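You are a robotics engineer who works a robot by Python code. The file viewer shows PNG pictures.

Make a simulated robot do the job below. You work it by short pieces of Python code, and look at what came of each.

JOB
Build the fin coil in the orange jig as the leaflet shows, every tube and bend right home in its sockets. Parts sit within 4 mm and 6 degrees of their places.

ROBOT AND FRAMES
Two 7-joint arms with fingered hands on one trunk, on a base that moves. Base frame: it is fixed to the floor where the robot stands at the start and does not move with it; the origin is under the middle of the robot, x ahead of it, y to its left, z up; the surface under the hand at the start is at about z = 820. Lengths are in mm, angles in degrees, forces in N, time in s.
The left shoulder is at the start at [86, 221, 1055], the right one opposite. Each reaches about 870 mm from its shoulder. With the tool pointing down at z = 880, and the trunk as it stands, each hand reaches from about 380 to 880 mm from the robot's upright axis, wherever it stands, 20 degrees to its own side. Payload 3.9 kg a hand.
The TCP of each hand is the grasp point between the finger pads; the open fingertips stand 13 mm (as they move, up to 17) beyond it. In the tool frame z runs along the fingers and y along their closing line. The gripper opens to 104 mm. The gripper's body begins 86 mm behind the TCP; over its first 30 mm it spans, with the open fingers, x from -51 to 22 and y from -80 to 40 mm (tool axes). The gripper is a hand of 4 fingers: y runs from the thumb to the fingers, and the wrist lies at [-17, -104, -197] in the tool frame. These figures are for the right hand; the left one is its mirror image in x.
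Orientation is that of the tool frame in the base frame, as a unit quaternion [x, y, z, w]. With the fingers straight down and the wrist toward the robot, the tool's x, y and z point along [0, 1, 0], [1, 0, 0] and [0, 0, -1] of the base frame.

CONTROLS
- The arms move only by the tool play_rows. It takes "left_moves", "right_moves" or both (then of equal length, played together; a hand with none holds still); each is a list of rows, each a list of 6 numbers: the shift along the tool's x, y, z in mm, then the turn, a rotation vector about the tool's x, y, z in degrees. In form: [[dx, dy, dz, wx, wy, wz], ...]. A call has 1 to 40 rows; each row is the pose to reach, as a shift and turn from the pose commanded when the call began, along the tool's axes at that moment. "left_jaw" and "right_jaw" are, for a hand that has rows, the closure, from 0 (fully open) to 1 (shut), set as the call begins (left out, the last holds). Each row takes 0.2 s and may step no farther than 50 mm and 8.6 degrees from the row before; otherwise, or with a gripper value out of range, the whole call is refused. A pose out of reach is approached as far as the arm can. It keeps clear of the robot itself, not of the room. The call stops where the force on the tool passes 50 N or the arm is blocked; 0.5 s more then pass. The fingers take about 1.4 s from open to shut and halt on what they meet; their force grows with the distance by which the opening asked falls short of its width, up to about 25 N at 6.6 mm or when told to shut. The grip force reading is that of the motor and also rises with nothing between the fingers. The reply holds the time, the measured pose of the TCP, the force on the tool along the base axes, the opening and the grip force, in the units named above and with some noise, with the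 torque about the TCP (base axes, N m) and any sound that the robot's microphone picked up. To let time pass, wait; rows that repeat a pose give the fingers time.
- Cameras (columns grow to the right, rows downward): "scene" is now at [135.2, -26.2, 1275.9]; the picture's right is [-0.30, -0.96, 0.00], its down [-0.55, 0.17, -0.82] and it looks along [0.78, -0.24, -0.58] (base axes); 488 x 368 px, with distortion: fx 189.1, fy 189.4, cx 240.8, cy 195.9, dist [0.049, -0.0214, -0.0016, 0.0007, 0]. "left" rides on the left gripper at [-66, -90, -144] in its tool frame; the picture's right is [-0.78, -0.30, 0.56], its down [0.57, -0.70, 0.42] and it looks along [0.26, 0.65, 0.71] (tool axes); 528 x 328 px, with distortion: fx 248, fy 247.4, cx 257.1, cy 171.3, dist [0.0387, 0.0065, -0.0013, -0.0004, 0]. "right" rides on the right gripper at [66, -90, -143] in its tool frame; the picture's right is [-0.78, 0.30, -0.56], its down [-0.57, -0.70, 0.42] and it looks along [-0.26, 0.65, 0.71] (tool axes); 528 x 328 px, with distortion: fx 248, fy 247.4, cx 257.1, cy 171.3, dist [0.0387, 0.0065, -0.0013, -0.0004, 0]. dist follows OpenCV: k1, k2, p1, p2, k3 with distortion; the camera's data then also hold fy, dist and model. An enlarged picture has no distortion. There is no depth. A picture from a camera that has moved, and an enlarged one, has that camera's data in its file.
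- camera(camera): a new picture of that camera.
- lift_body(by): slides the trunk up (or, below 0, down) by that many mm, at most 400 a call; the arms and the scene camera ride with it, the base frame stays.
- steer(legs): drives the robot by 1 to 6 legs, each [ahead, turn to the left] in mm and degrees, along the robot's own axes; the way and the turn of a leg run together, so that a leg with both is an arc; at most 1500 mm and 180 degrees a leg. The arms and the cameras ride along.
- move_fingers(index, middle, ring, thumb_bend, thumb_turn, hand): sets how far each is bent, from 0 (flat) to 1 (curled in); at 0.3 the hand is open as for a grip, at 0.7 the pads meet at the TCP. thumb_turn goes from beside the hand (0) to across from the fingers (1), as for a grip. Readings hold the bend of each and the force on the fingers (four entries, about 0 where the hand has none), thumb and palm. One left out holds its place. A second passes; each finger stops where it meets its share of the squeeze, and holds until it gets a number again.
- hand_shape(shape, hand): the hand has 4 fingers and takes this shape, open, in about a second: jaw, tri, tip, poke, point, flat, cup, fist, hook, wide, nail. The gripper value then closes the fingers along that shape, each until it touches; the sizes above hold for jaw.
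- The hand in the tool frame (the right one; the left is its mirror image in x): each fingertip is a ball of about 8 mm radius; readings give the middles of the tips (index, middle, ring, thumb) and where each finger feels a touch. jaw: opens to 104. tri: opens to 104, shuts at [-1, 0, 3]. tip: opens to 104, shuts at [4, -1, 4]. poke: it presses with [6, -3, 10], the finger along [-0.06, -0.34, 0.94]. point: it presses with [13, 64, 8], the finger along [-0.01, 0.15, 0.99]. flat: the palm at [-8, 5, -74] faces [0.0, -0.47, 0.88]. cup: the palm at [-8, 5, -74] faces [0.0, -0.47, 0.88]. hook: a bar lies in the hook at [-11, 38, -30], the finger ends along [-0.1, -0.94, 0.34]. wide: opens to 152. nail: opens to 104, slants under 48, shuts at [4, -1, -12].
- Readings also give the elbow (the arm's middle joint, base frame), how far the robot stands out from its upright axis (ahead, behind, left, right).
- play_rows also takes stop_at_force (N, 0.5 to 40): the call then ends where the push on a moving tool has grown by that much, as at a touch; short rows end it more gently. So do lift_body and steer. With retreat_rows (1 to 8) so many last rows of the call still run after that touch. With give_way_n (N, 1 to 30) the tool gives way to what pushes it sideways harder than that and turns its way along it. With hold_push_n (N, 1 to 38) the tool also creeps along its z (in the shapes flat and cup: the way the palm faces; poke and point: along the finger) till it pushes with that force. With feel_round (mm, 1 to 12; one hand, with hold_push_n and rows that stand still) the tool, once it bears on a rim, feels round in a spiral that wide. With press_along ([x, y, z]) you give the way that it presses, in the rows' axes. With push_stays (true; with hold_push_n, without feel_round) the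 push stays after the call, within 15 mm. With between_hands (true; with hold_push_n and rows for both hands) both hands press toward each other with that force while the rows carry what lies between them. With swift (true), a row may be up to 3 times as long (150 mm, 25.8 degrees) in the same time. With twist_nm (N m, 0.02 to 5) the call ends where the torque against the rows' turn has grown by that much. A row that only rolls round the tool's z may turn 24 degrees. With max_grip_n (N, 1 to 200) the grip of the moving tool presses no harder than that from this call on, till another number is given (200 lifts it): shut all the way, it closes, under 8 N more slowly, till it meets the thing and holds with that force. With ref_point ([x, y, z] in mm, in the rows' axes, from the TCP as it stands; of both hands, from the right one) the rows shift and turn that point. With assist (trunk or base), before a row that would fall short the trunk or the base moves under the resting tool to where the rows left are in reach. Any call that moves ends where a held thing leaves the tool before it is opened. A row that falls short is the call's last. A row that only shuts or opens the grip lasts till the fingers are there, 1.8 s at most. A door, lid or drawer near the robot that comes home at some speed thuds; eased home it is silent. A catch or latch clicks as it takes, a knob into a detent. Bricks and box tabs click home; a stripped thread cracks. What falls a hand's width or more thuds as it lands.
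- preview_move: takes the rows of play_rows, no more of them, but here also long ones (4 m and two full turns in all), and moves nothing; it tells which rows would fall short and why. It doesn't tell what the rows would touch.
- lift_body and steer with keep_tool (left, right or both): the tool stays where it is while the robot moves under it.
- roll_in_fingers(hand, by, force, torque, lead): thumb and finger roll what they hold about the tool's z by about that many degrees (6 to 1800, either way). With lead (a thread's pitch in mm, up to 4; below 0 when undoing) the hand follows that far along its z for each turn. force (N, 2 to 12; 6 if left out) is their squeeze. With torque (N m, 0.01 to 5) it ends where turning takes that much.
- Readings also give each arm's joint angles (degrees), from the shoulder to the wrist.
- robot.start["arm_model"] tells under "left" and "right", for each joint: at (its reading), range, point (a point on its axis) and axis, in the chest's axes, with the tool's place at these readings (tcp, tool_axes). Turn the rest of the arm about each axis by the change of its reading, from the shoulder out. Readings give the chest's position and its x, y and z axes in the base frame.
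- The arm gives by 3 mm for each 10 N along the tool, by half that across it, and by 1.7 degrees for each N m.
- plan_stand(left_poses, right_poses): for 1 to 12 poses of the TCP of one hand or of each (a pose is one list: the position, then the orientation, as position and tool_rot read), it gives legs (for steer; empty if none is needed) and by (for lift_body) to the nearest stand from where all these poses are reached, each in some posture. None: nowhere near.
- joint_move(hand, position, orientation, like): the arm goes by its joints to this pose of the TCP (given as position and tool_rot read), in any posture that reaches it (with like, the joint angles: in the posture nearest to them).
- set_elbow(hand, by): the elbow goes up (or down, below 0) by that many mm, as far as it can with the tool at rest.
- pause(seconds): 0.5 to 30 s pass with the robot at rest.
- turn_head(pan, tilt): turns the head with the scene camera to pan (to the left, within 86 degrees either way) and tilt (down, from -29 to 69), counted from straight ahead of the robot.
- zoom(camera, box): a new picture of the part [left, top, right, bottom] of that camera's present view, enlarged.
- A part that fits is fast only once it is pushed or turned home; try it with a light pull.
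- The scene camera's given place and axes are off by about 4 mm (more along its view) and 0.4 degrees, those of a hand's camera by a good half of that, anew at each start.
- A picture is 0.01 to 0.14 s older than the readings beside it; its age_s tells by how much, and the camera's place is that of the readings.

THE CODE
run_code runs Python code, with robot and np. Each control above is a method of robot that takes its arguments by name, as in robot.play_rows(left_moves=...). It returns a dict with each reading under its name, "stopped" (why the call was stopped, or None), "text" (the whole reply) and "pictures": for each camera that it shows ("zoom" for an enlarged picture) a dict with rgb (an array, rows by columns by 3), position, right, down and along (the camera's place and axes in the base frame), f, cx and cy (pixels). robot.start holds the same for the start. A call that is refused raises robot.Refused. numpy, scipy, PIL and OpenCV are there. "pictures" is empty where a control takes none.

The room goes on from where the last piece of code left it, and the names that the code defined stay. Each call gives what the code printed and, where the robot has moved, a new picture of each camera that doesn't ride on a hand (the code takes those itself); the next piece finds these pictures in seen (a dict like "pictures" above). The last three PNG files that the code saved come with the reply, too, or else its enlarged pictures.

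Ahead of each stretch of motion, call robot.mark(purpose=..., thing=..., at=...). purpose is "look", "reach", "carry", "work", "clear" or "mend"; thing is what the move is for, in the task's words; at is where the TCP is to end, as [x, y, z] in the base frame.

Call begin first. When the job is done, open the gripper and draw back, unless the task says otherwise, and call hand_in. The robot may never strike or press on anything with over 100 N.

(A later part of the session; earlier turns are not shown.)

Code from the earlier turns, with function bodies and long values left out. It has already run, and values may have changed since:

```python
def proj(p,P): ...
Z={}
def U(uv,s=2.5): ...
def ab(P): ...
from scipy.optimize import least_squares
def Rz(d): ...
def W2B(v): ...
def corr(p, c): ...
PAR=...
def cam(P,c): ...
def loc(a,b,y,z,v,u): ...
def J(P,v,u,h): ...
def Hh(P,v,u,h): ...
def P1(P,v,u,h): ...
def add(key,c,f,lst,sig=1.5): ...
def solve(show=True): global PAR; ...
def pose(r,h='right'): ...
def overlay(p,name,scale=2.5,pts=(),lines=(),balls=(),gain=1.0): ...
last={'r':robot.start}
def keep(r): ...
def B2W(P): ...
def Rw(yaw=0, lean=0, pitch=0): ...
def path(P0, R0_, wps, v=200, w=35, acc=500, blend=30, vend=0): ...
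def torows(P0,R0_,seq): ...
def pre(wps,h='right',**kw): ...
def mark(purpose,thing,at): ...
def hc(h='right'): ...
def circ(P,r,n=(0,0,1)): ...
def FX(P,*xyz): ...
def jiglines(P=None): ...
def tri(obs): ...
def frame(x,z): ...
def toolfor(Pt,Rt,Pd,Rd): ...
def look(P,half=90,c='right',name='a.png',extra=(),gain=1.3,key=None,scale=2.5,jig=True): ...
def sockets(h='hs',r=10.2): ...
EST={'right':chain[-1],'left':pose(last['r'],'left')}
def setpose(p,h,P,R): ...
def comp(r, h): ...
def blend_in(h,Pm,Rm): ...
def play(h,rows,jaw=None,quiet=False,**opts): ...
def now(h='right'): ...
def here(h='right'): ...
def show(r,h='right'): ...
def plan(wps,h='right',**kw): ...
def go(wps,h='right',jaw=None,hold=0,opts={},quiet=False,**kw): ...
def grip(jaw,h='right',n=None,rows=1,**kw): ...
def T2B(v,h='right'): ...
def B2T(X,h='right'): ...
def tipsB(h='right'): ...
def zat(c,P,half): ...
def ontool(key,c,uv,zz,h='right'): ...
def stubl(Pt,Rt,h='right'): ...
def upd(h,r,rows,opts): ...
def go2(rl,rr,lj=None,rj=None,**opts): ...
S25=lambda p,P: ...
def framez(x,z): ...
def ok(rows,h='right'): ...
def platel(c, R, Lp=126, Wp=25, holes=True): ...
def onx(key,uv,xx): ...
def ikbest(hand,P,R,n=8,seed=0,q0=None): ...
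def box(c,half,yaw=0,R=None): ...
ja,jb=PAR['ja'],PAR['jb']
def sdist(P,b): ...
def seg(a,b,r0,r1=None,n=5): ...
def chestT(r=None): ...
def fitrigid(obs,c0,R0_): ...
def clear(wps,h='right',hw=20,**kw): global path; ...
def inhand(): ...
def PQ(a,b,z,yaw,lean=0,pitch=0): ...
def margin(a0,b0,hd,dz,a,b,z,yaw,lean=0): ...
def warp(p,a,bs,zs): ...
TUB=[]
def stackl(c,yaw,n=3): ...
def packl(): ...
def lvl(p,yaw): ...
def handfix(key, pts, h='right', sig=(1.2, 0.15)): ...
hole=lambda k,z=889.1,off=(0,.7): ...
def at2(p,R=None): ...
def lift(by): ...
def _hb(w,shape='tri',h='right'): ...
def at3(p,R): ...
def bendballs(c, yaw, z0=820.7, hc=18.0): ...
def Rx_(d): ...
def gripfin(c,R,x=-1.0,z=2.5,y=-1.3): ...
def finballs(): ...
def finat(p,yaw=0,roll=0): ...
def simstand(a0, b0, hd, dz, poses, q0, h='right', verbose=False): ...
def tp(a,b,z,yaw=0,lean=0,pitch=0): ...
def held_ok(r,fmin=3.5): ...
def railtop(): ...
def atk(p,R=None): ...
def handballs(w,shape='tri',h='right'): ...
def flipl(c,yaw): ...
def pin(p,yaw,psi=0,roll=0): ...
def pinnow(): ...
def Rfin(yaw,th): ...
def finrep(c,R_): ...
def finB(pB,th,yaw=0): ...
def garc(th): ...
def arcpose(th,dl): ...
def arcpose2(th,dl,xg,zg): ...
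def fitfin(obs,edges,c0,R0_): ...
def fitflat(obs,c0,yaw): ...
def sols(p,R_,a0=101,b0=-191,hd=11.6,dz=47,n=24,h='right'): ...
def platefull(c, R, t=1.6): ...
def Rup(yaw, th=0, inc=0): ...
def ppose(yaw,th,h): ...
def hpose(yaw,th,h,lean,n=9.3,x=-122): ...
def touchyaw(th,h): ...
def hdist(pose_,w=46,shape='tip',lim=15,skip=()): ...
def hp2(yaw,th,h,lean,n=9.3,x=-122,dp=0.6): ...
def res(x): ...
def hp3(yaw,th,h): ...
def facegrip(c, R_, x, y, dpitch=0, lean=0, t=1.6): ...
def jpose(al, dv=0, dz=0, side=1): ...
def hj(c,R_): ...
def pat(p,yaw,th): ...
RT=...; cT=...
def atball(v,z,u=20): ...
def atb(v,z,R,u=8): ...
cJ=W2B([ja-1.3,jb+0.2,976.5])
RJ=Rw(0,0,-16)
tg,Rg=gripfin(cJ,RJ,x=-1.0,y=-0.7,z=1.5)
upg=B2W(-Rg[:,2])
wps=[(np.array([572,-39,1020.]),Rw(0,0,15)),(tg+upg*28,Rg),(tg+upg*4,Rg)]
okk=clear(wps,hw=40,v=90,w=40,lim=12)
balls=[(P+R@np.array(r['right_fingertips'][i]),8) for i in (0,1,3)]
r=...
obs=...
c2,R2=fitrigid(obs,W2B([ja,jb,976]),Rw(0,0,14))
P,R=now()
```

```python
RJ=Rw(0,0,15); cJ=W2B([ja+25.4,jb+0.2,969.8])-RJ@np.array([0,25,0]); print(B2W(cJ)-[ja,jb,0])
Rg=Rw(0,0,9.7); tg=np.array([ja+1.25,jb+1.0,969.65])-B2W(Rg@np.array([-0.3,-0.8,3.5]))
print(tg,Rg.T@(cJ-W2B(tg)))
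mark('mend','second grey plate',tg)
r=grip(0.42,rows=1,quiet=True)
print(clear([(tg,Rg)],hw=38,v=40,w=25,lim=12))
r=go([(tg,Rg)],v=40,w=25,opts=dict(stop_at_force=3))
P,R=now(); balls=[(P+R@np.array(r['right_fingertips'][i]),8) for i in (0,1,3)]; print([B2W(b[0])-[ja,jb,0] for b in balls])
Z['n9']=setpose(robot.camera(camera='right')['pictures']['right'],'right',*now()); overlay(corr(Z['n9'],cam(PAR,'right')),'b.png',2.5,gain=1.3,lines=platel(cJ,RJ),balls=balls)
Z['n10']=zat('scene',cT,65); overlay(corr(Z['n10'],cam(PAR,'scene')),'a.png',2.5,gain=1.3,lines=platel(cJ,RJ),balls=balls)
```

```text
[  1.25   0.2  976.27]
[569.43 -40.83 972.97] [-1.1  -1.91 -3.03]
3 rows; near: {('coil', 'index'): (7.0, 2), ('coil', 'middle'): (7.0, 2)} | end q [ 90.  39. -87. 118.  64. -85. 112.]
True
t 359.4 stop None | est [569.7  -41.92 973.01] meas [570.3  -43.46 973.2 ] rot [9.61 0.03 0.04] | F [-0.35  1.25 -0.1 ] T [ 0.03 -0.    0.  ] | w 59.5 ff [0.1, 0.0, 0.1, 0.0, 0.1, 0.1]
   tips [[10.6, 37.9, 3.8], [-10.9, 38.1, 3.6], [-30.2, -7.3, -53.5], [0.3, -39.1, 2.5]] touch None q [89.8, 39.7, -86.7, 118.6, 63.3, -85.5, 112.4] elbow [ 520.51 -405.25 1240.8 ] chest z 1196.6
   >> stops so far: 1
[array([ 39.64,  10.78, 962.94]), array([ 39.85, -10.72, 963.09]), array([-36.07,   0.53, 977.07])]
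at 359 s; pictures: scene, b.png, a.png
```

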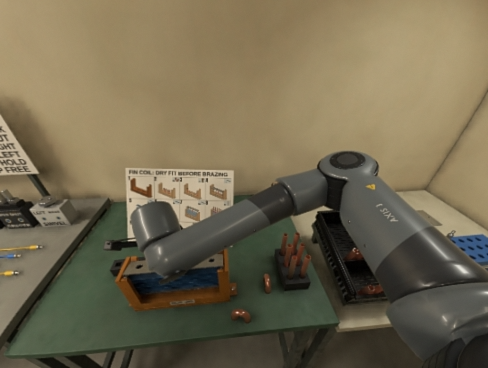

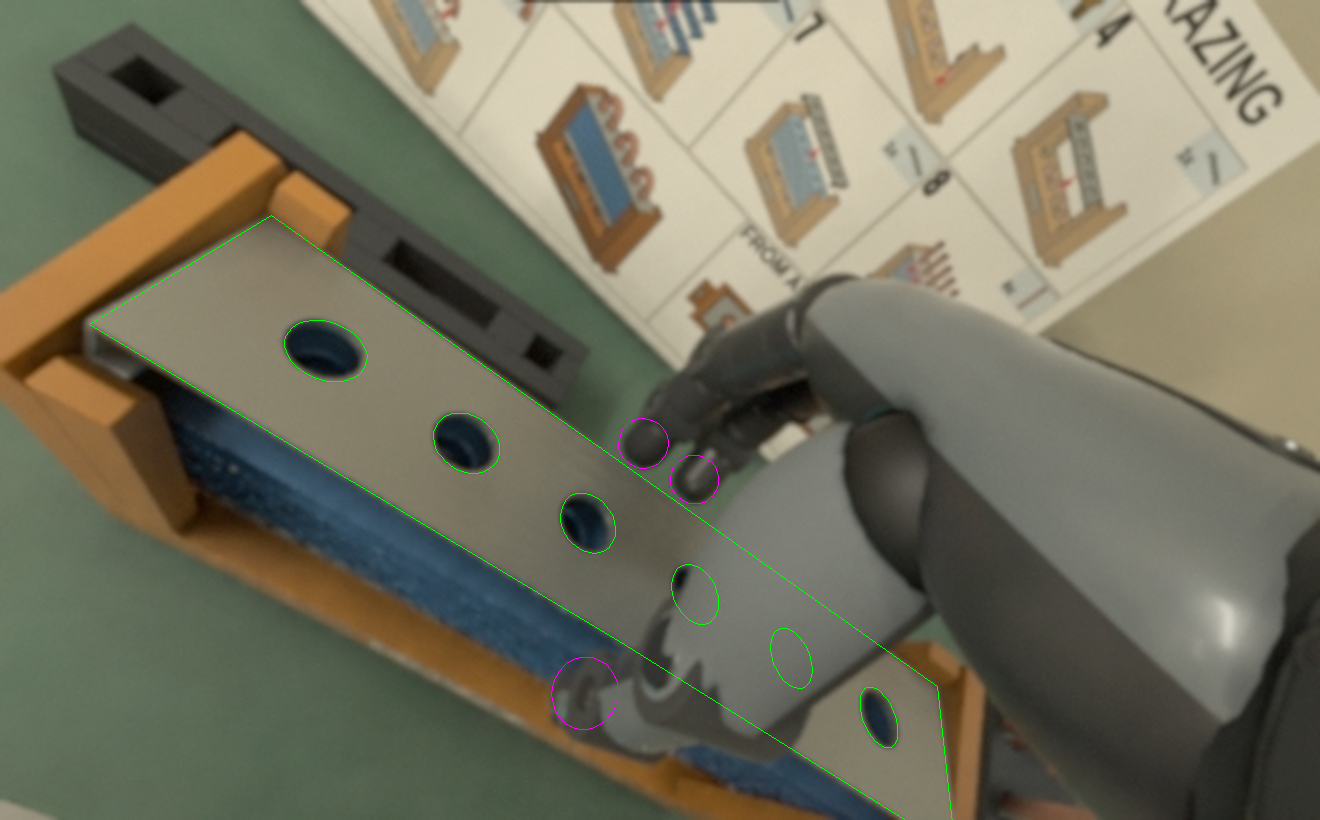

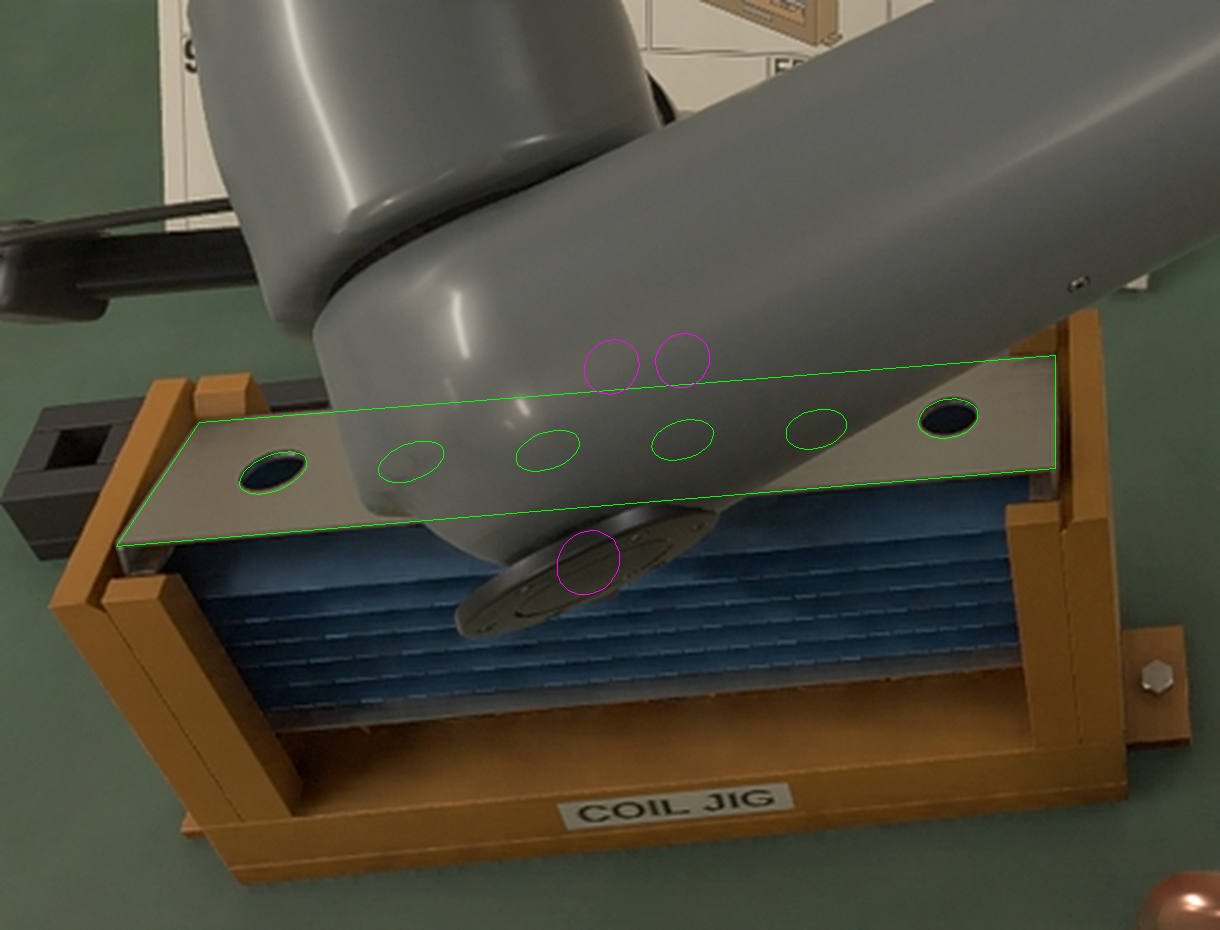

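```python
r=grip(0.62,n=6,rows=5)
P,R=now(); PtP=R.T@(cJ-P); RtP=R.T@RJ
def zz(zr,zf,v=0): return hj(W2B([ja+v,jb+0.2,(zr+zf)/2]),Rw(0,0,np.degrees(np.arcsin((zf-zr)/50))))
r=go([zz(976.5,983.0,0.8),zz(979,980,0.0)],v=20,w=12,opts=dict(stop_at_force=8))
P,R=now(); balls=[(P+R@np.array(r['right_fingertips'][i]),8) for i in (0,1,3)]
Z['n11']=setpose(robot.camera(camera='right')['pictures']['right'],'right',*now()); overlay(corr(Z['n11'],cam(PAR,'right')),'b.png',2.5,gain=1.3,lines=platel(*inhand()),balls=balls)
Z['n12']=zat('scene',cT,65); overlay(corr(Z['n12'],cam(PAR,'scene')),'a.png',2.5,gain=1.3,lines=platel(*inhand()))
```

```text
t 362.3 stop None | est [569.91 -41.9  973.33] meas [569.77 -41.95 973.7 ] rot [9.44 0.01 0.04] | F [ 0.3  -0.09  0.2 ] T [-0.   -0.06 -0.01] | w 38.0 ff [0.8, 2.4, 0.0, 0.1, 0.9, 0.1]
   tips [[9.0, 26.8, 3.8], [-11.0, 27.3, 5.0], [-29.4, -6.5, -55.8], [0.5, -30.7, 3.3]] touch [[8.7, 23.2, 8.3], [-11.4, 21.5, 7.0], None, [-0.7, -27.1, -13.8]] q [89.8, 39.6, -86.7, 118.7, 63.1, -85.7, 112.6] elbow [ 519.92 -405.73 1241.1 ] chest z 1196.6
   >> stops so far: 1
t 364.0 stop None | est [568.96 -41.72 977.21] meas [568.96 -41.65 977.4 ] rot [-4.36  0.05  0.02] | F [ 0.17  0.15 -0.6 ] T [-0.01 -0.02 -0.01] | w 38.7 ff [0.0, 0.5, 0.1, 0.0, 0.2, 0.0]
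   tips [[9.0, 26.8, 3.8], [-11.1, 25.2, 4.0], [-29.4, -6.5, -55.8], [0.1, -28.1, 3.1]] touch [None, [-10.4, 19.4, 8.3], None, None] q [93.1, 37.7, -93.1, 123.8, 50.7, -90.6, 122.1] elbow [ 521.49 -392.5  1250.6 ] chest z 1194.3
   >> stops so far: 1
at 364 s; pictures: scene, b.png, a.png
```

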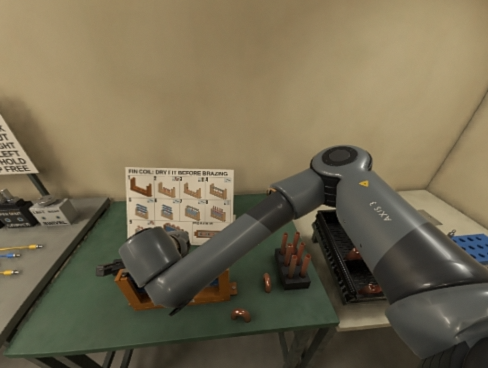

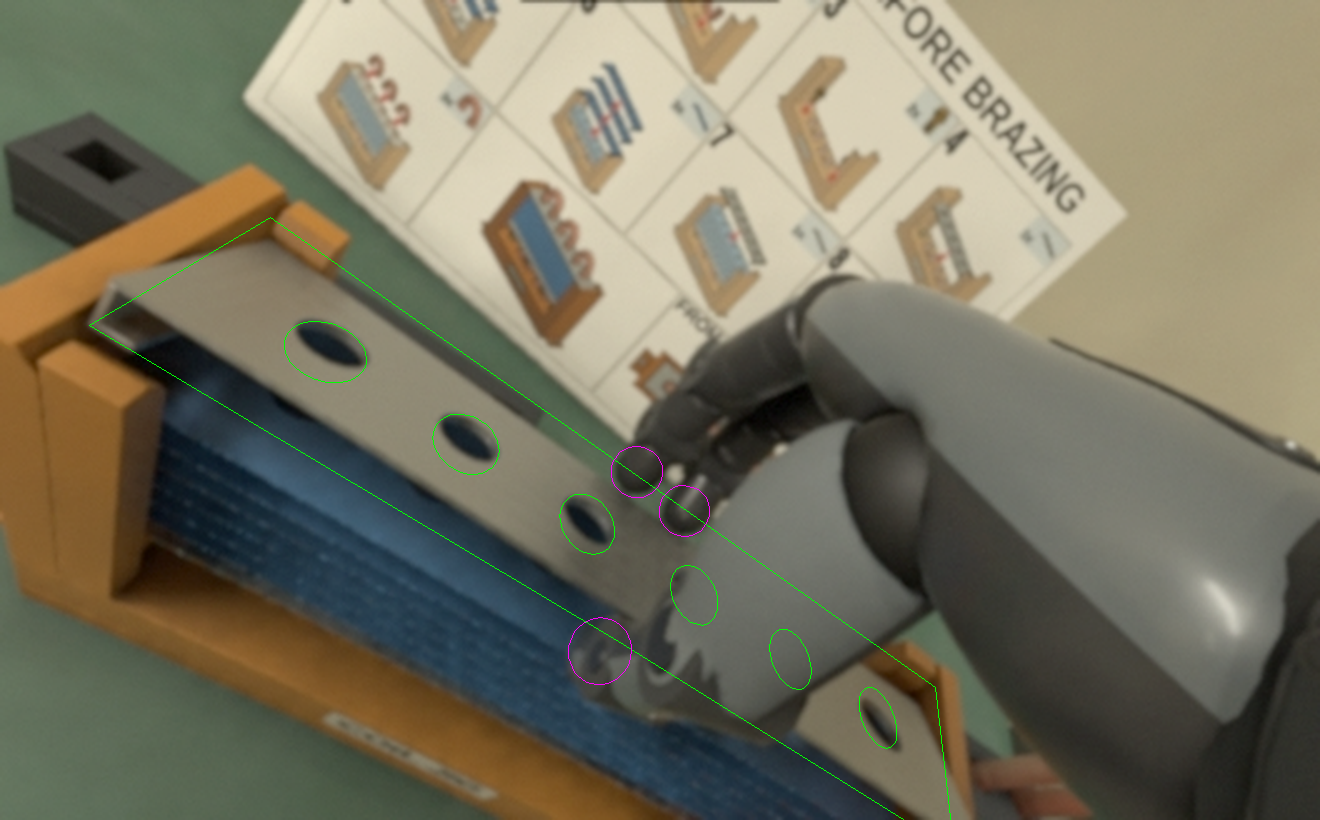

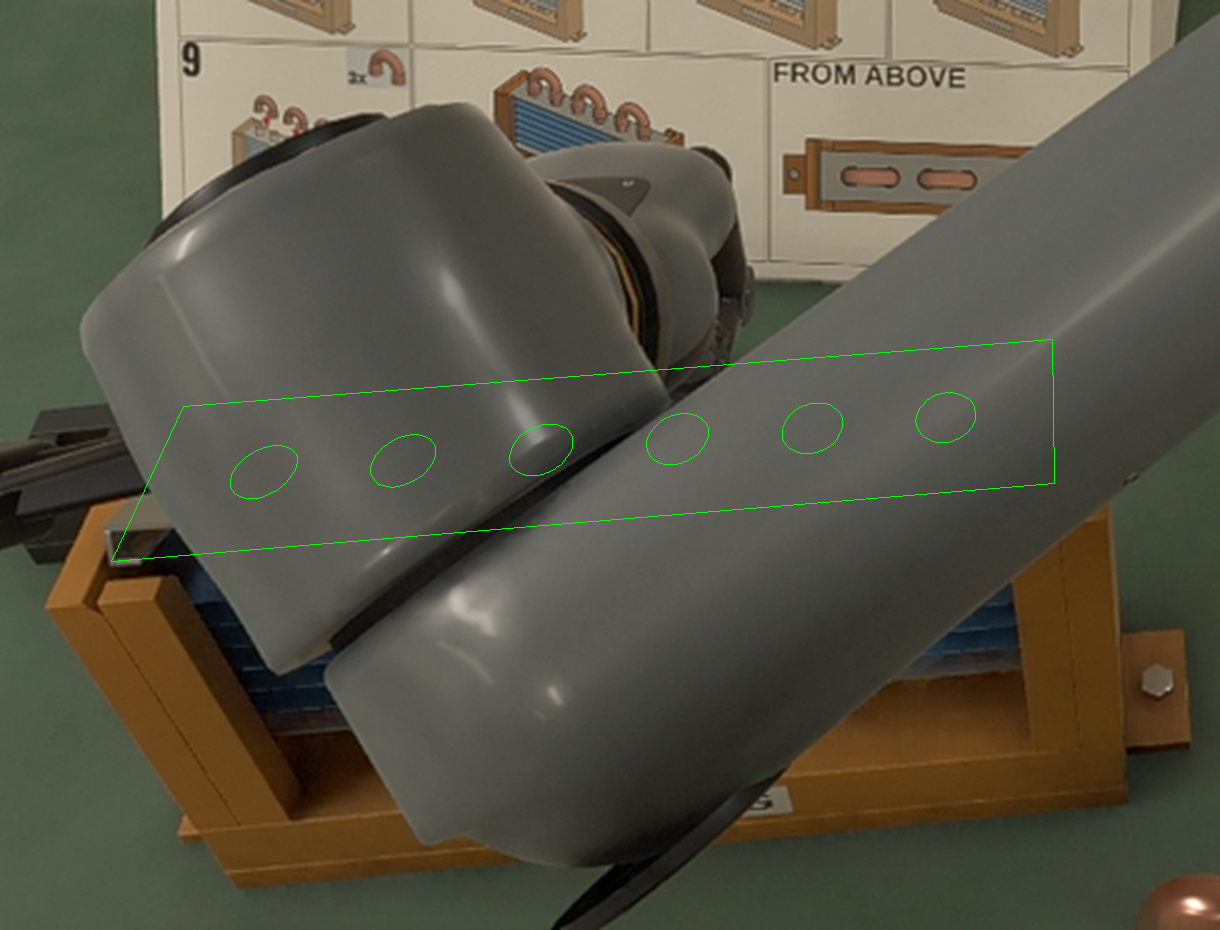

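```python
obs=[('n11','right',uv,pt) for uv,pt in (((328,346),(95,0,0)),((467,437),(57,0,0)),((586,516),(19,0,0)),((880,722),(-95,0,0)),((111,277),(126,-25,0)),((92,322),(126,-25,11.57)))]+[('n12','scene',(108,529),(126,-25,0)),('n12','scene',(108,563),(126,-25,11.57))]
cs={k:corr(Z[k],cam(PAR,c)) for k,c,_,_ in obs}
def seatpose(v,al,u=0.2,yw=0):
    R_=Rw(yw,0,al); s=1 if al>0 else -1
    return W2B([ja+v,jb+u,958.6])-R_@np.array([0,25*s,11.57]),R_
def fitseat(obs,x0):
    cs={k:corr(Z[k],cam(PAR,c)) for k,c,_,_ in obs}
    def res(x):
        c,R_=seatpose(*x); return np.concatenate([(proj(cs[k],c+R_@np.array(pt,float))[0]-U(uv))*2.5 for k,_,uv,pt in obs])
    s=least_squares(res,x0); print(s.x,np.sqrt((s.fun**2).mean())); return seatpose(*s.x)
c2,R2=fitseat(obs,[18,27,0,0])
for pt in ((0,25,11.57),(0,25,0),(0,-25,11.57),(0,-25,0)): print(pt,B2W(c2+R2@np.array(pt))-[ja,jb,0])
P,R=now(); print([B2W(P+R@np.array(t))-[ja,jb,0] for t in last['r']['right_fingertips']],last['r']['right_bend'])
```

```text
[19.02 22.87  0.6  -1.35] 2.8602253658026755
(0, 25, 11.57) [ 19.02   0.6  958.6 ]
(0, 25, 0) [ 23.51   0.49 969.26]
(0, -25, 11.57) [-27.04   1.68 978.03]
(0, -25, 0) [-22.55   1.58 988.69]
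[array([ 29.17,   9.4 , 975.47]), array([ 27.58, -10.7 , 975.13]), array([  -8.59,  -29.03, 1032.33]), array([-25.63,   0.53, 971.98])] [0.55, 0.57, 0.97, 0.55, 1.0]
at 364 s; pictures: none, as the robot has not moved
```

```python
FB=np.array([-0.6,31.0,4.2])   # middle of the two finger balls at jaw 0.55
def atf(v,z,pitch,fb=FB): R_=Rw(0,0,pitch); return (np.array([ja+v,jb,z])-B2W(R_@fb),R_)
r=grip(0.42,rows=2)
wps=[atf(36,974,12),atf(40,965.0,30)]
print(clear(wps,hw=38,v=40,w=25,lim=10))
mark('mend','second grey plate',wps[-1][0])
r=go(wps,v=50,w=30,opts=dict(stop_at_force=4))
P,R=now(); balls=[(P+R@np.array(r['right_fingertips'][i]),8) for i in (0,1,3)]; print([B2W(b[0])-[ja,jb,0] for b in balls])
Z['o1']=setpose(robot.camera(camera='right')['pictures']['right'],'right',*now()); overlay(corr(Z['o1'],cam(PAR,'right')),'b.png',2.5,gain=1.3,lines=platel(cJ,RJ),balls=balls)
Z['o2']=zat('scene',cT,65); overlay(corr(Z['o2'],cam(PAR,'scene')),'a.png',2.5,gain=1.3,lines=platel(cJ,RJ))
```

```text
t 365.1 stop None | est [568.65 -41.61 977.21] meas [568.74 -41.61 977.2 ] rot [-4.29  0.03  0.02] | F [ 0.28 -0.13 -0.16] T [ 0.02 -0.03 -0.04] | w 59.3 ff [0.0, 0.0, 0.0, 0.0, 0.0, 0.1]
   tips [[10.3, 37.9, 3.8], [-10.9, 37.0, 3.7], [-30.0, -6.9, -53.9], [0.7, -38.9, 2.6]] touch None q [93.1, 37.7, -93.0, 123.8, 50.8, -90.6, 122.1] elbow [ 521.49 -392.5  1250.6 ] chest z 1194.3
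   >> stops so far: 1
8 rows; near: {} | end q [ 89.  39. -79. 104.  87. -84.  95.]
True
t 367.0 stop None | est [582.23 -41.85 983.63] meas [582.46 -42.73 983.8 ] rot [30.07 -0.01 -0.02] | F [ 0.95  0.68 -0.2 ] T [-0.01  0.02  0.  ] | w 59.4 ff [0.0, 0.0, 0.0, 0.0, 0.1, 0.0]
   tips [[10.3, 37.9, 3.8], [-10.9, 37.0, 3.7], [-30.0, -6.9, -53.9], [0.7, -38.9, 2.6]] touch None q [88.3, 38.9, -78.7, 103.9, 86.5, -84.2, 94.6] elbow [ 521.92 -402.88 1232.6 ] chest z 1195.1
   >> stops so far: 1
[array([ 46.32,  10.59, 961.35]), array([ 45.6 , -10.61, 961.89]), array([ -19.54,    0.97, 1000.87])]
at 367 s; pictures: scene, b.png, a.png
```

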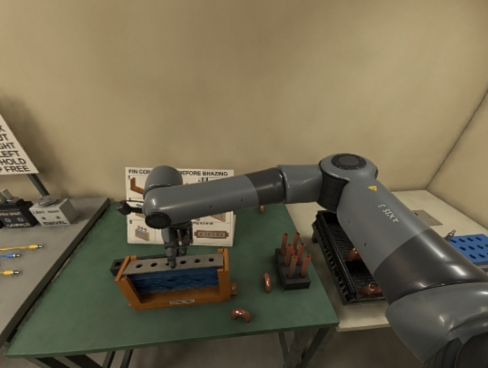

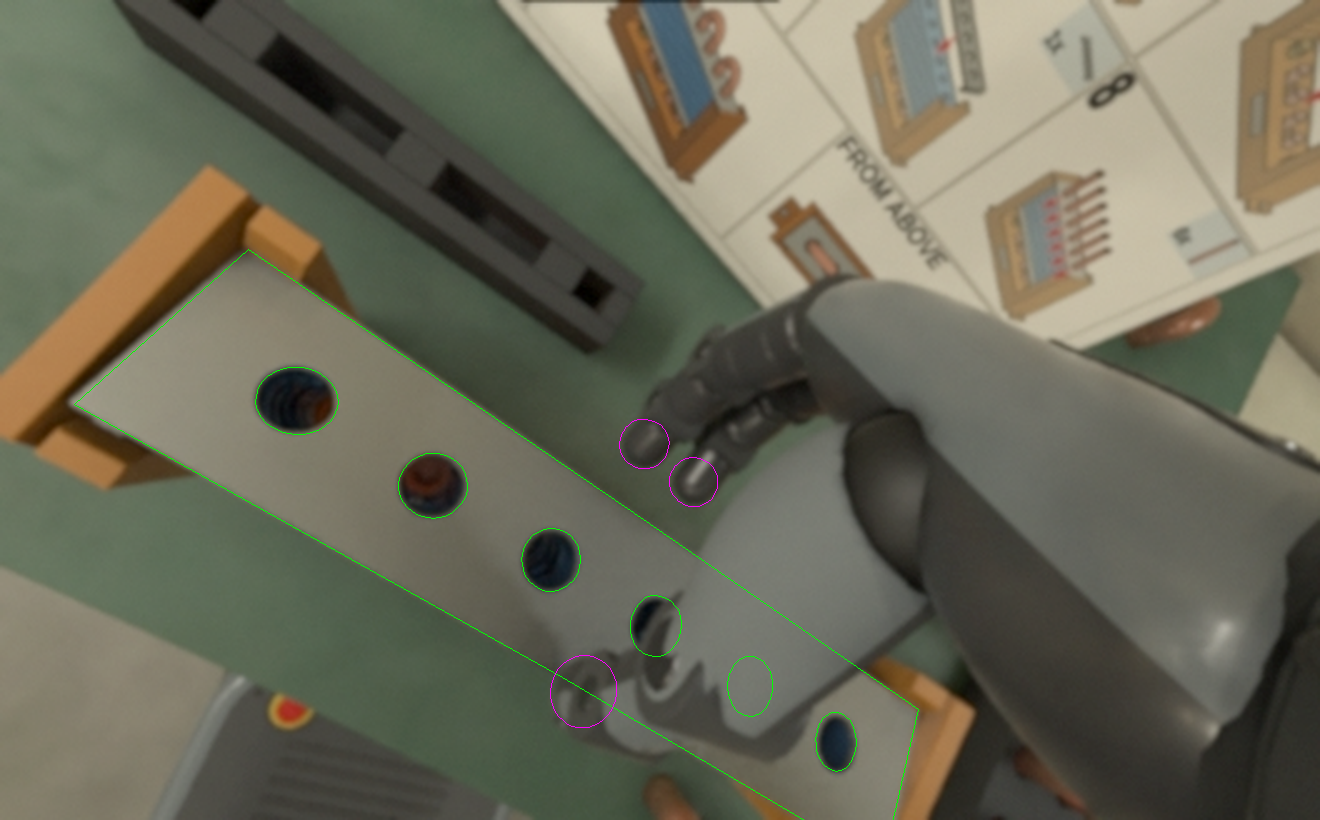

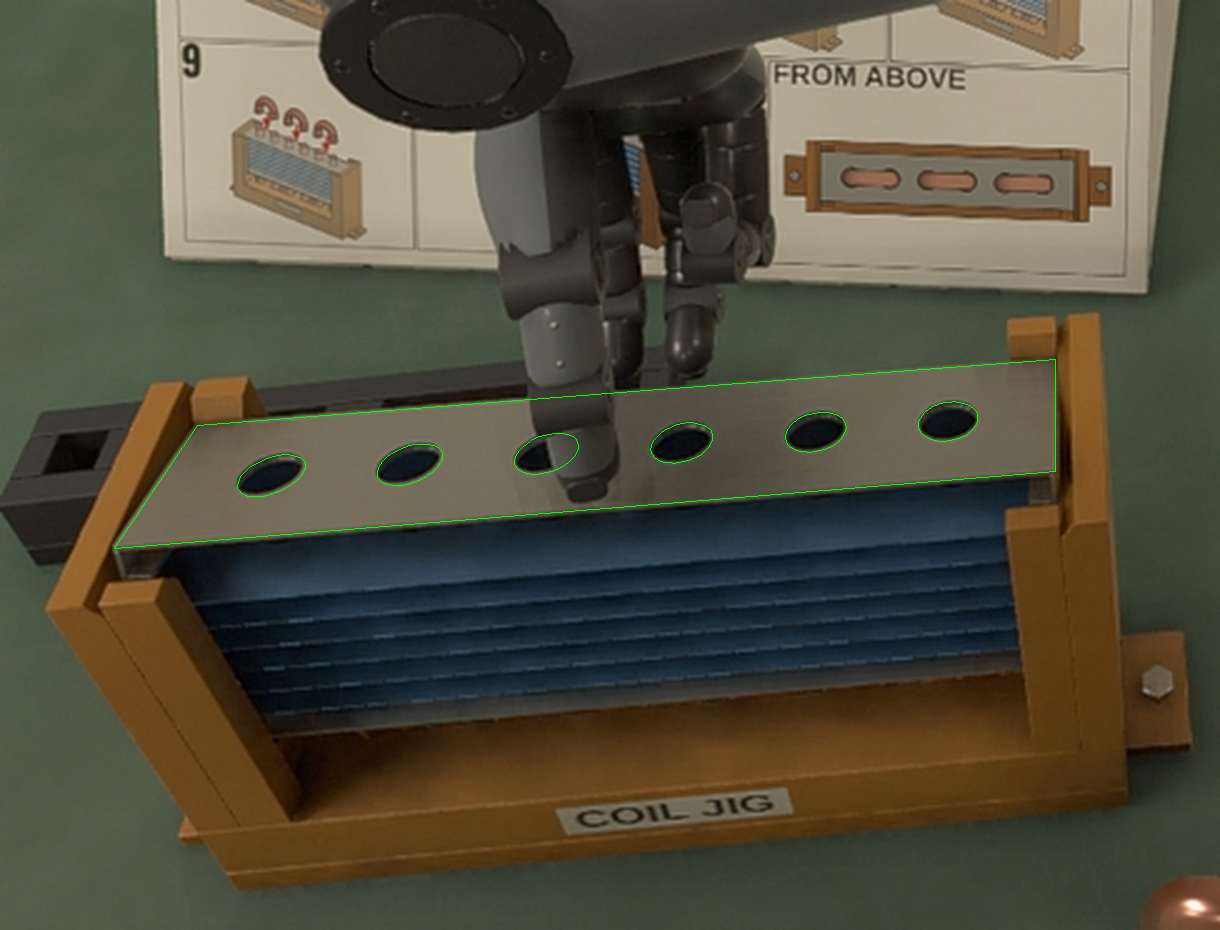

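```python
P,R=EST['right']
r=go([(here()+[1,0,-3],R)],jaw=0.64,v=20,hold=1)
t_=np.array(r['right_fingertips']); FB=(t_[0]+t_[1])/2; print(FB)
wps=[atf(34,963.3,30,FB),atf(30.8,963.6,30,FB),atf(29.8,965.4,29.5,FB),atf(28.8,966.9,29,FB)]
r=go(wps,v=10,w=10,blend=1,hold=1,opts=dict(stop_at_force=7))
P,R=now(); balls=[(P+R@np.array(r['right_fingertips'][i]),8) for i in (0,1,3)]; print([B2W(b[0])-[ja,jb,0] for b in balls],[None if t is None else B2W(P+R@np.array(t))-[ja,jb,0] for t in (r['right_touch'] or [])])
Z['o3']=setpose(robot.camera(camera='right')['pictures']['right'],'right',*now()); overlay(corr(Z['o3'],cam(PAR,'right')),'b.png',2.5,gain=1.3,lines=platel(cJ,RJ),balls=balls)
Z['o4']=zat('scene',cT,65); overlay(corr(Z['o4'],cam(PAR,'scene')),'a.png',2.5,gain=1.3,lines=platel(cJ,RJ))
```

```text
t 367.9 stop None | est [583.09 -41.57 980.27] meas [583.15 -41.5  979.8 ] rot [30.11  0.01 -0.02] | F [0.38 0.11 0.4 ] T [ 0.01 -0.02  0.  ] | w 41.1 ff [0.1, 0.0, 0.1, 0.1, 0.1, 0.0]
   tips [[9.2, 26.7, 3.5], [-10.9, 27.8, 3.9], [-30.0, -6.9, -53.9], [-0.2, -29.7, 3.8]] touch None q [88.0, 38.7, -78.9, 103.7, 86.1, -83.9, 94.5] elbow [ 521.94 -401.1  1235.1 ] chest z 1195.1
   >> stops so far: 1
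[-0.85 27.25  3.7 ]
t 369.8 stop None | est [574.01 -41.34 983.3 ] meas [572.23 -41.46 984.  ] rot [28.91 -0.05  0.04] | F [ 2.49  0.39 -0.9 ] T [ 0.   -0.01  0.02] | w 37.6 ff [0.9, 1.8, 0.0, 0.0, 0.1, 0.1]
   tips [[9.2, 26.7, 3.5], [-10.9, 27.8, 3.9], [-29.9, -7.2, -52.6], [-0.4, -28.1, 2.8]] touch [[8.7, 20.2, 2.0], [-10.5, 25.5, 10.8], None, None] q [88.5, 39.3, -78.9, 106.5, 85.1, -84.4, 97.0] elbow [ 521.33 -403.35 1238.4 ] chest z 1195.0
   >> stops so far: 1
[array([ 28.89,   9.97, 967.32]), array([ 29.65, -10.13, 966.46]), array([-18.75,   0.41, 994.43])] [array([ 23.92,   9.47, 971.78]), array([ 24.3 ,  -9.74, 961.53]), None, None]
at 370 s; pictures: scene, b.png, a.png
```

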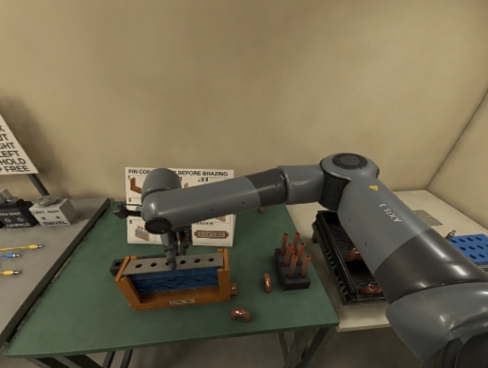

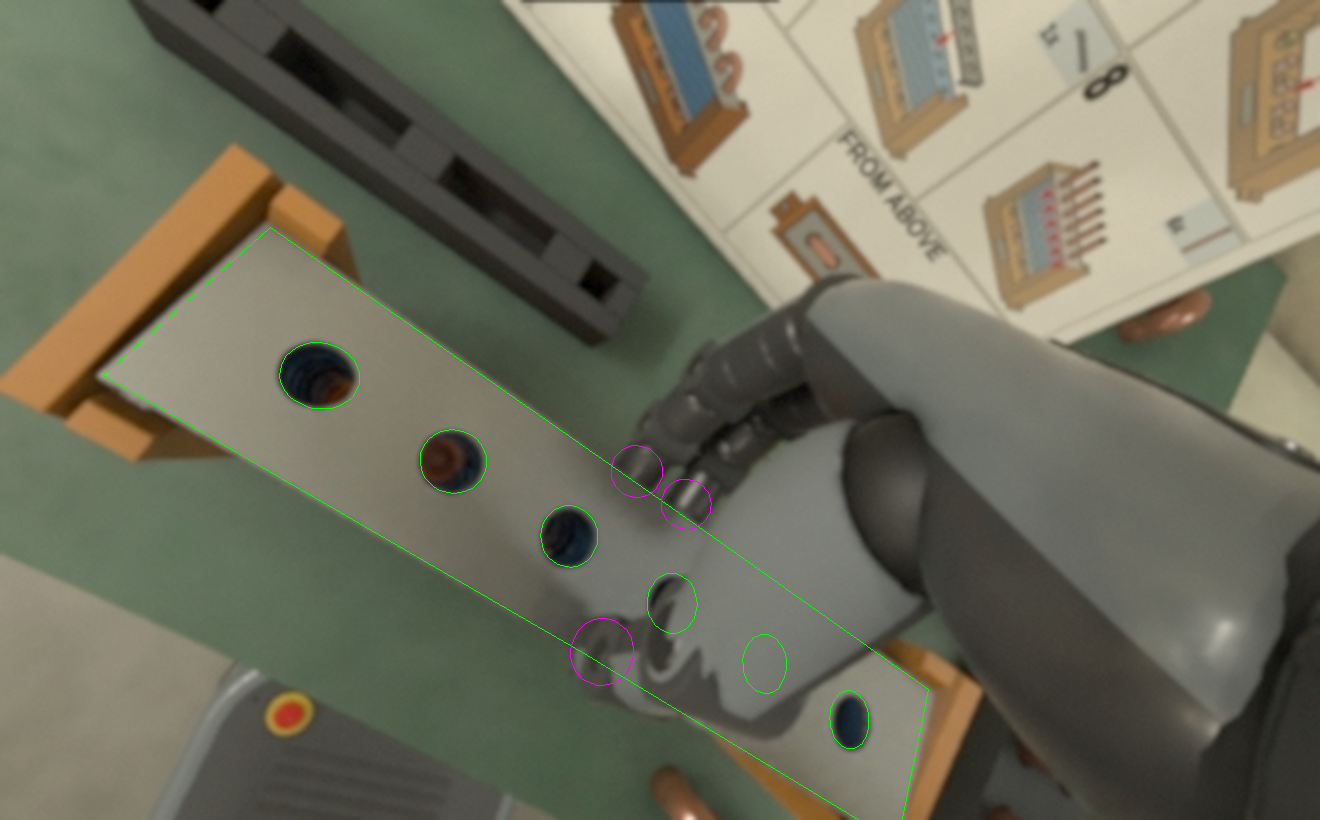

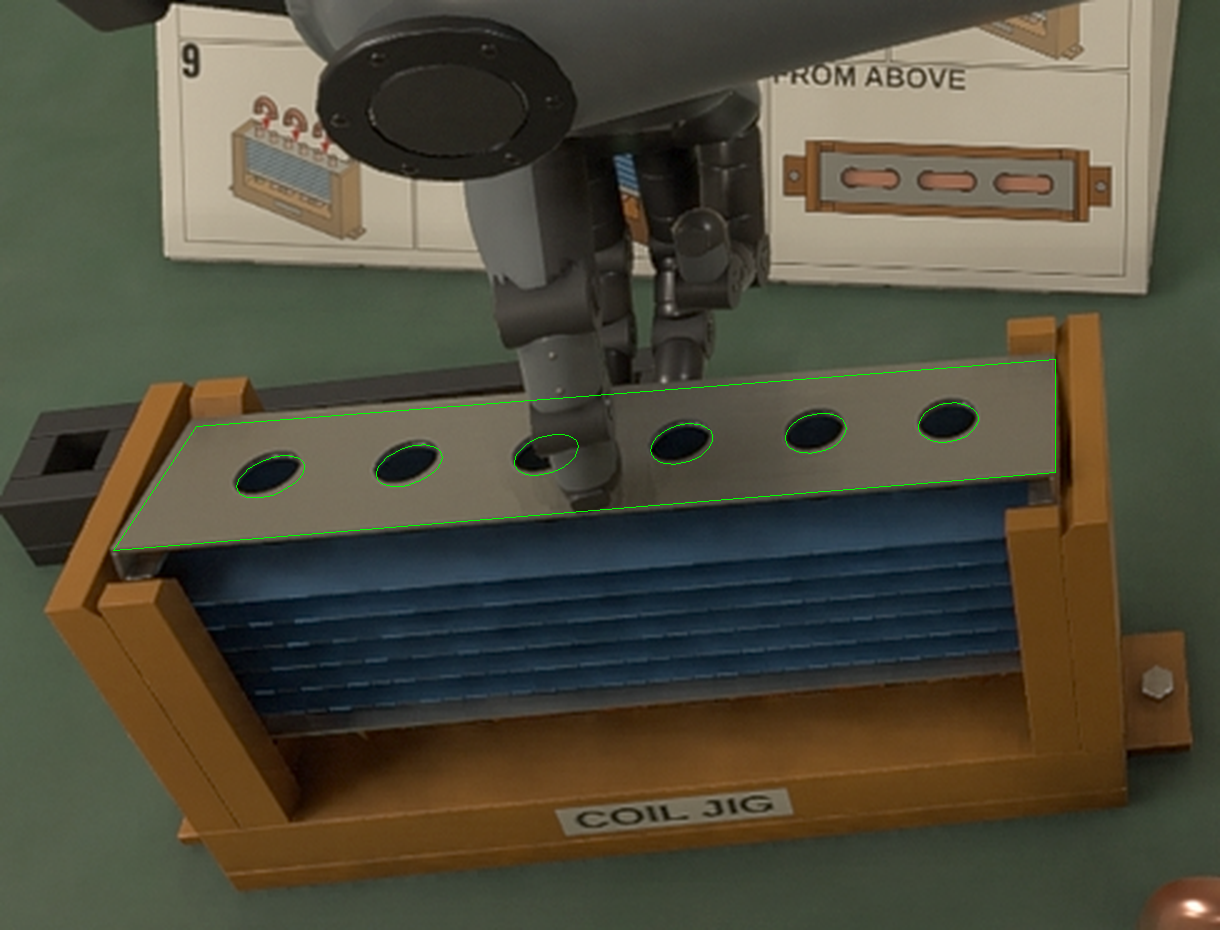

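```python
mark('work','second grey plate',atf(28.8,967.8,16,FB)[0])
wps=[atf(28.8,968.0,25,FB),atf(28.9,968.0,16,FB)]
r=go(wps,v=12,w=8,blend=1,opts=dict(stop_at_force=8))
P,R=now(); balls=[(P+R@np.array(r['right_fingertips'][i]),8) for i in (0,1,3)]; print([B2W(b[0])-[ja,jb,0] for b in balls],[None if t is None else B2W(P+R@np.array(t))-[ja,jb,0] for t in (r['right_touch'] or [])])
Z['o5']=setpose(robot.camera(camera='right')['pictures']['right'],'right',*now()); overlay(corr(Z['o5'],cam(PAR,'right')),'b.png',2.5,gain=1.3,lines=platel(cT,RT),balls=balls)
Z['o6']=zat('scene',cT,65); overlay(corr(Z['o6'],cam(PAR,'scene')),'a.png',2.5,gain=1.3,lines=platel(cT,RT))
```

```text
t 371.9 stop None | est [570.28 -41.09 979.33] meas [568.71 -40.79 978.6 ] rot [16.01  0.07 -0.07] | F [ 0.54  0.67 -0.5 ] T [ 0.    0.   -0.03] | w 37.0 ff [0.1, 0.6, 0.1, 0.0, 0.1, 0.0]
   tips [[9.2, 26.7, 3.5], [-10.9, 26.1, 3.4], [-29.9, -7.2, -52.6], [-0.4, -28.1, 2.8]] touch [None, [-11.0, 20.9, -0.3], None, None] q [89.8, 40.2, -83.5, 115.3, 71.5, -84.2, 107.2] elbow [ 521.49 -409.44 1241.1 ] chest z 1193.1
   >> stops so far: 1
[array([ 28.16,  10.28, 968.61]), array([ 27.63,  -9.82, 968.85]), array([-24.31,   0.61, 984.38])] [None, array([ 23.65,  -9.93, 973.84]), None, None]
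at 372 s; pictures: scene, b.png, a.png
```

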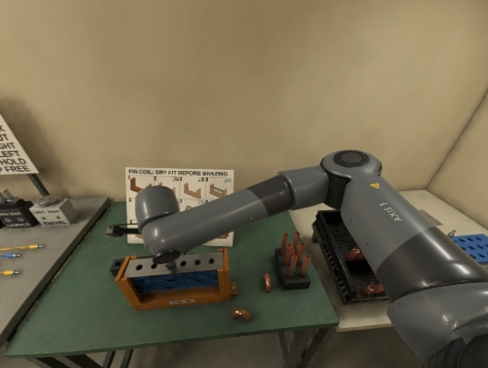

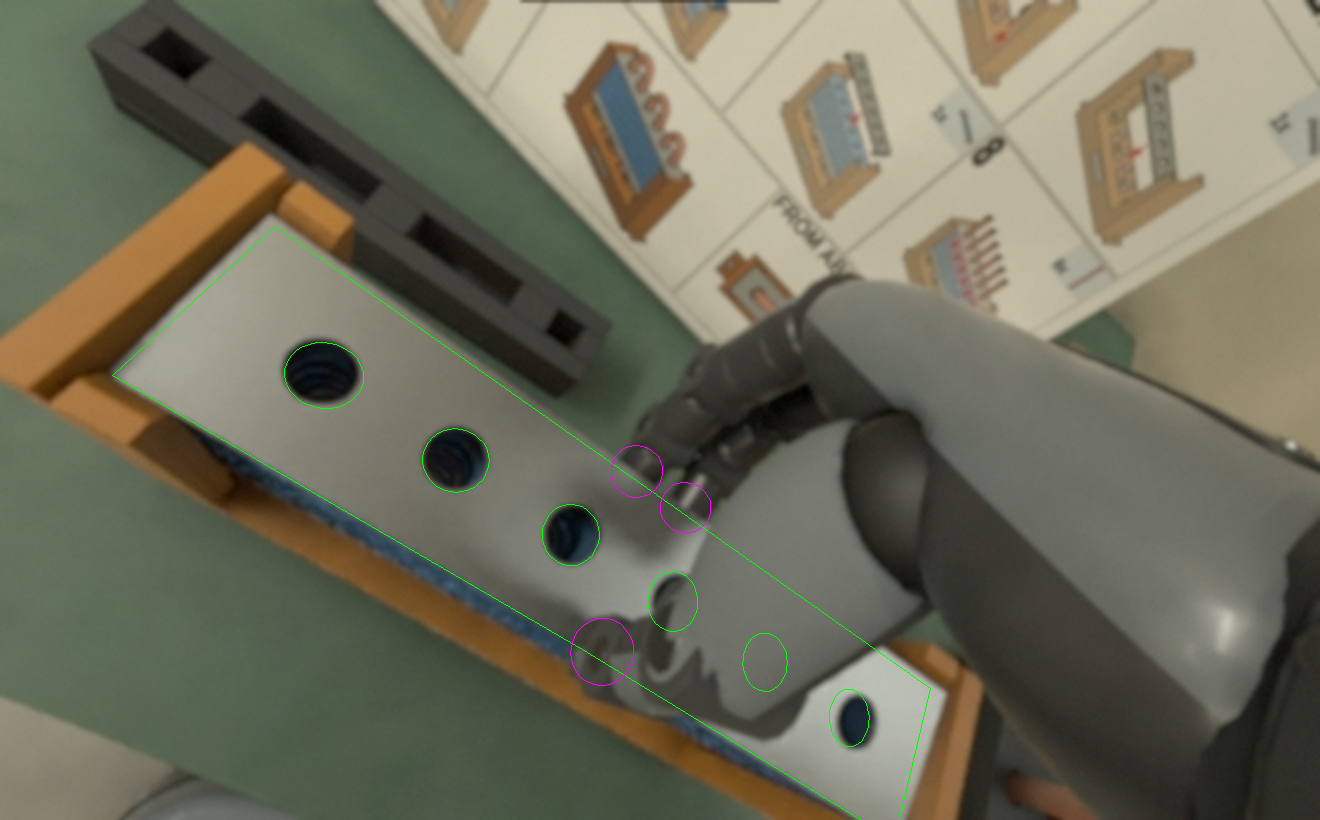

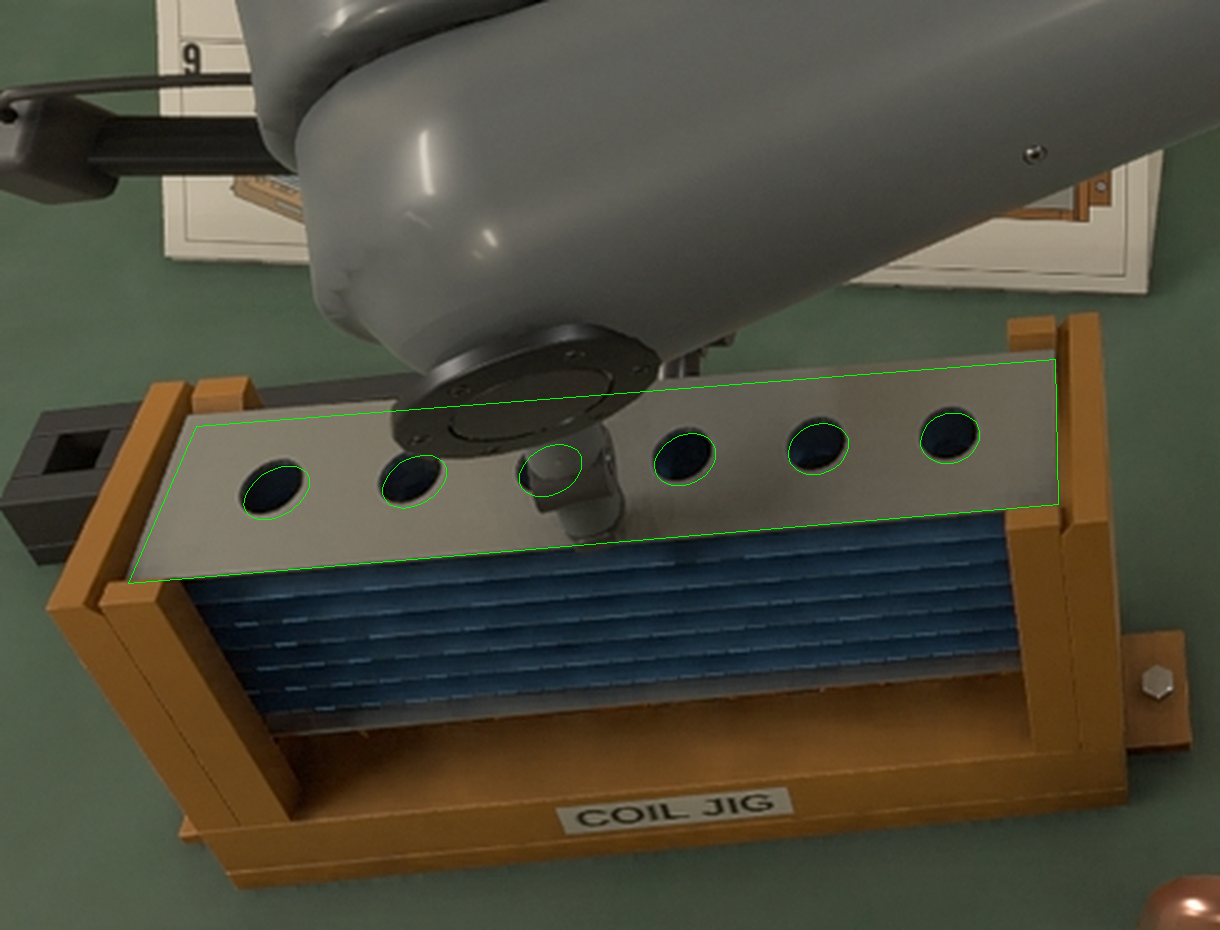

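```python
mark('clear','second grey plate',atf(40,1005,12,FB)[0])
r=go([atf(32,966,17,FB),atf(39,967,18,FB)],v=20,w=10,blend=3,quiet=True,opts=dict(stop_at_force=5))
r=go([atf(42,1000,15,FB)],v=90,w=20)
Z['o7']=setpose(robot.camera(camera='right')['pictures']['right'],'right',*now()); overlay(corr(Z['o7'],cam(PAR,'right')),'b.png',2.5,gain=1.3,lines=platel(cT,RT))
Z['o8']=zat('scene',cT,65); overlay(corr(Z['o8'],cam(PAR,'scene')),'a.png',2.5,gain=1.3,lines=platel(cT,RT))
Z['o9']=zat('scene',W2B([614,-395,915]),40)
tl=[circ(W2B([t[0],t[1],957.5]),8) for t in TUB]+[circ(W2B([t[0],t[1],860]),8) for t in TUB]
overlay(corr(Z['o9'],cam(PAR,'scene')),'c.png',2.5,gain=1.3,lines=tl)
```

```text
t 373.9 stop None | est [ 583.19  -40.93 1011.2 ] meas [ 582.92  -41.04 1012.3 ] rot [15.01  0.09 -0.  ] | F [ 0.18 -0.26  0.2 ] T [-0.01 -0.01 -0.05] | w 37.4 ff [0.1, 0.1, 0.1, 0.1, 0.0, 0.1]
   tips [[9.2, 26.7, 3.5], [-11.2, 27.0, 4.1], [-29.9, -7.2, -52.6], [-0.4, -28.1, 2.8]] touch None q [92.1, 41.3, -81.3, 114.0, 74.0, -85.7, 104.8] elbow [ 520.47 -410.25 1259.  ] chest z 1197.3
   >> stops so far: 1
at 374 s; pictures: scene, b.png, a.png, c.png
```

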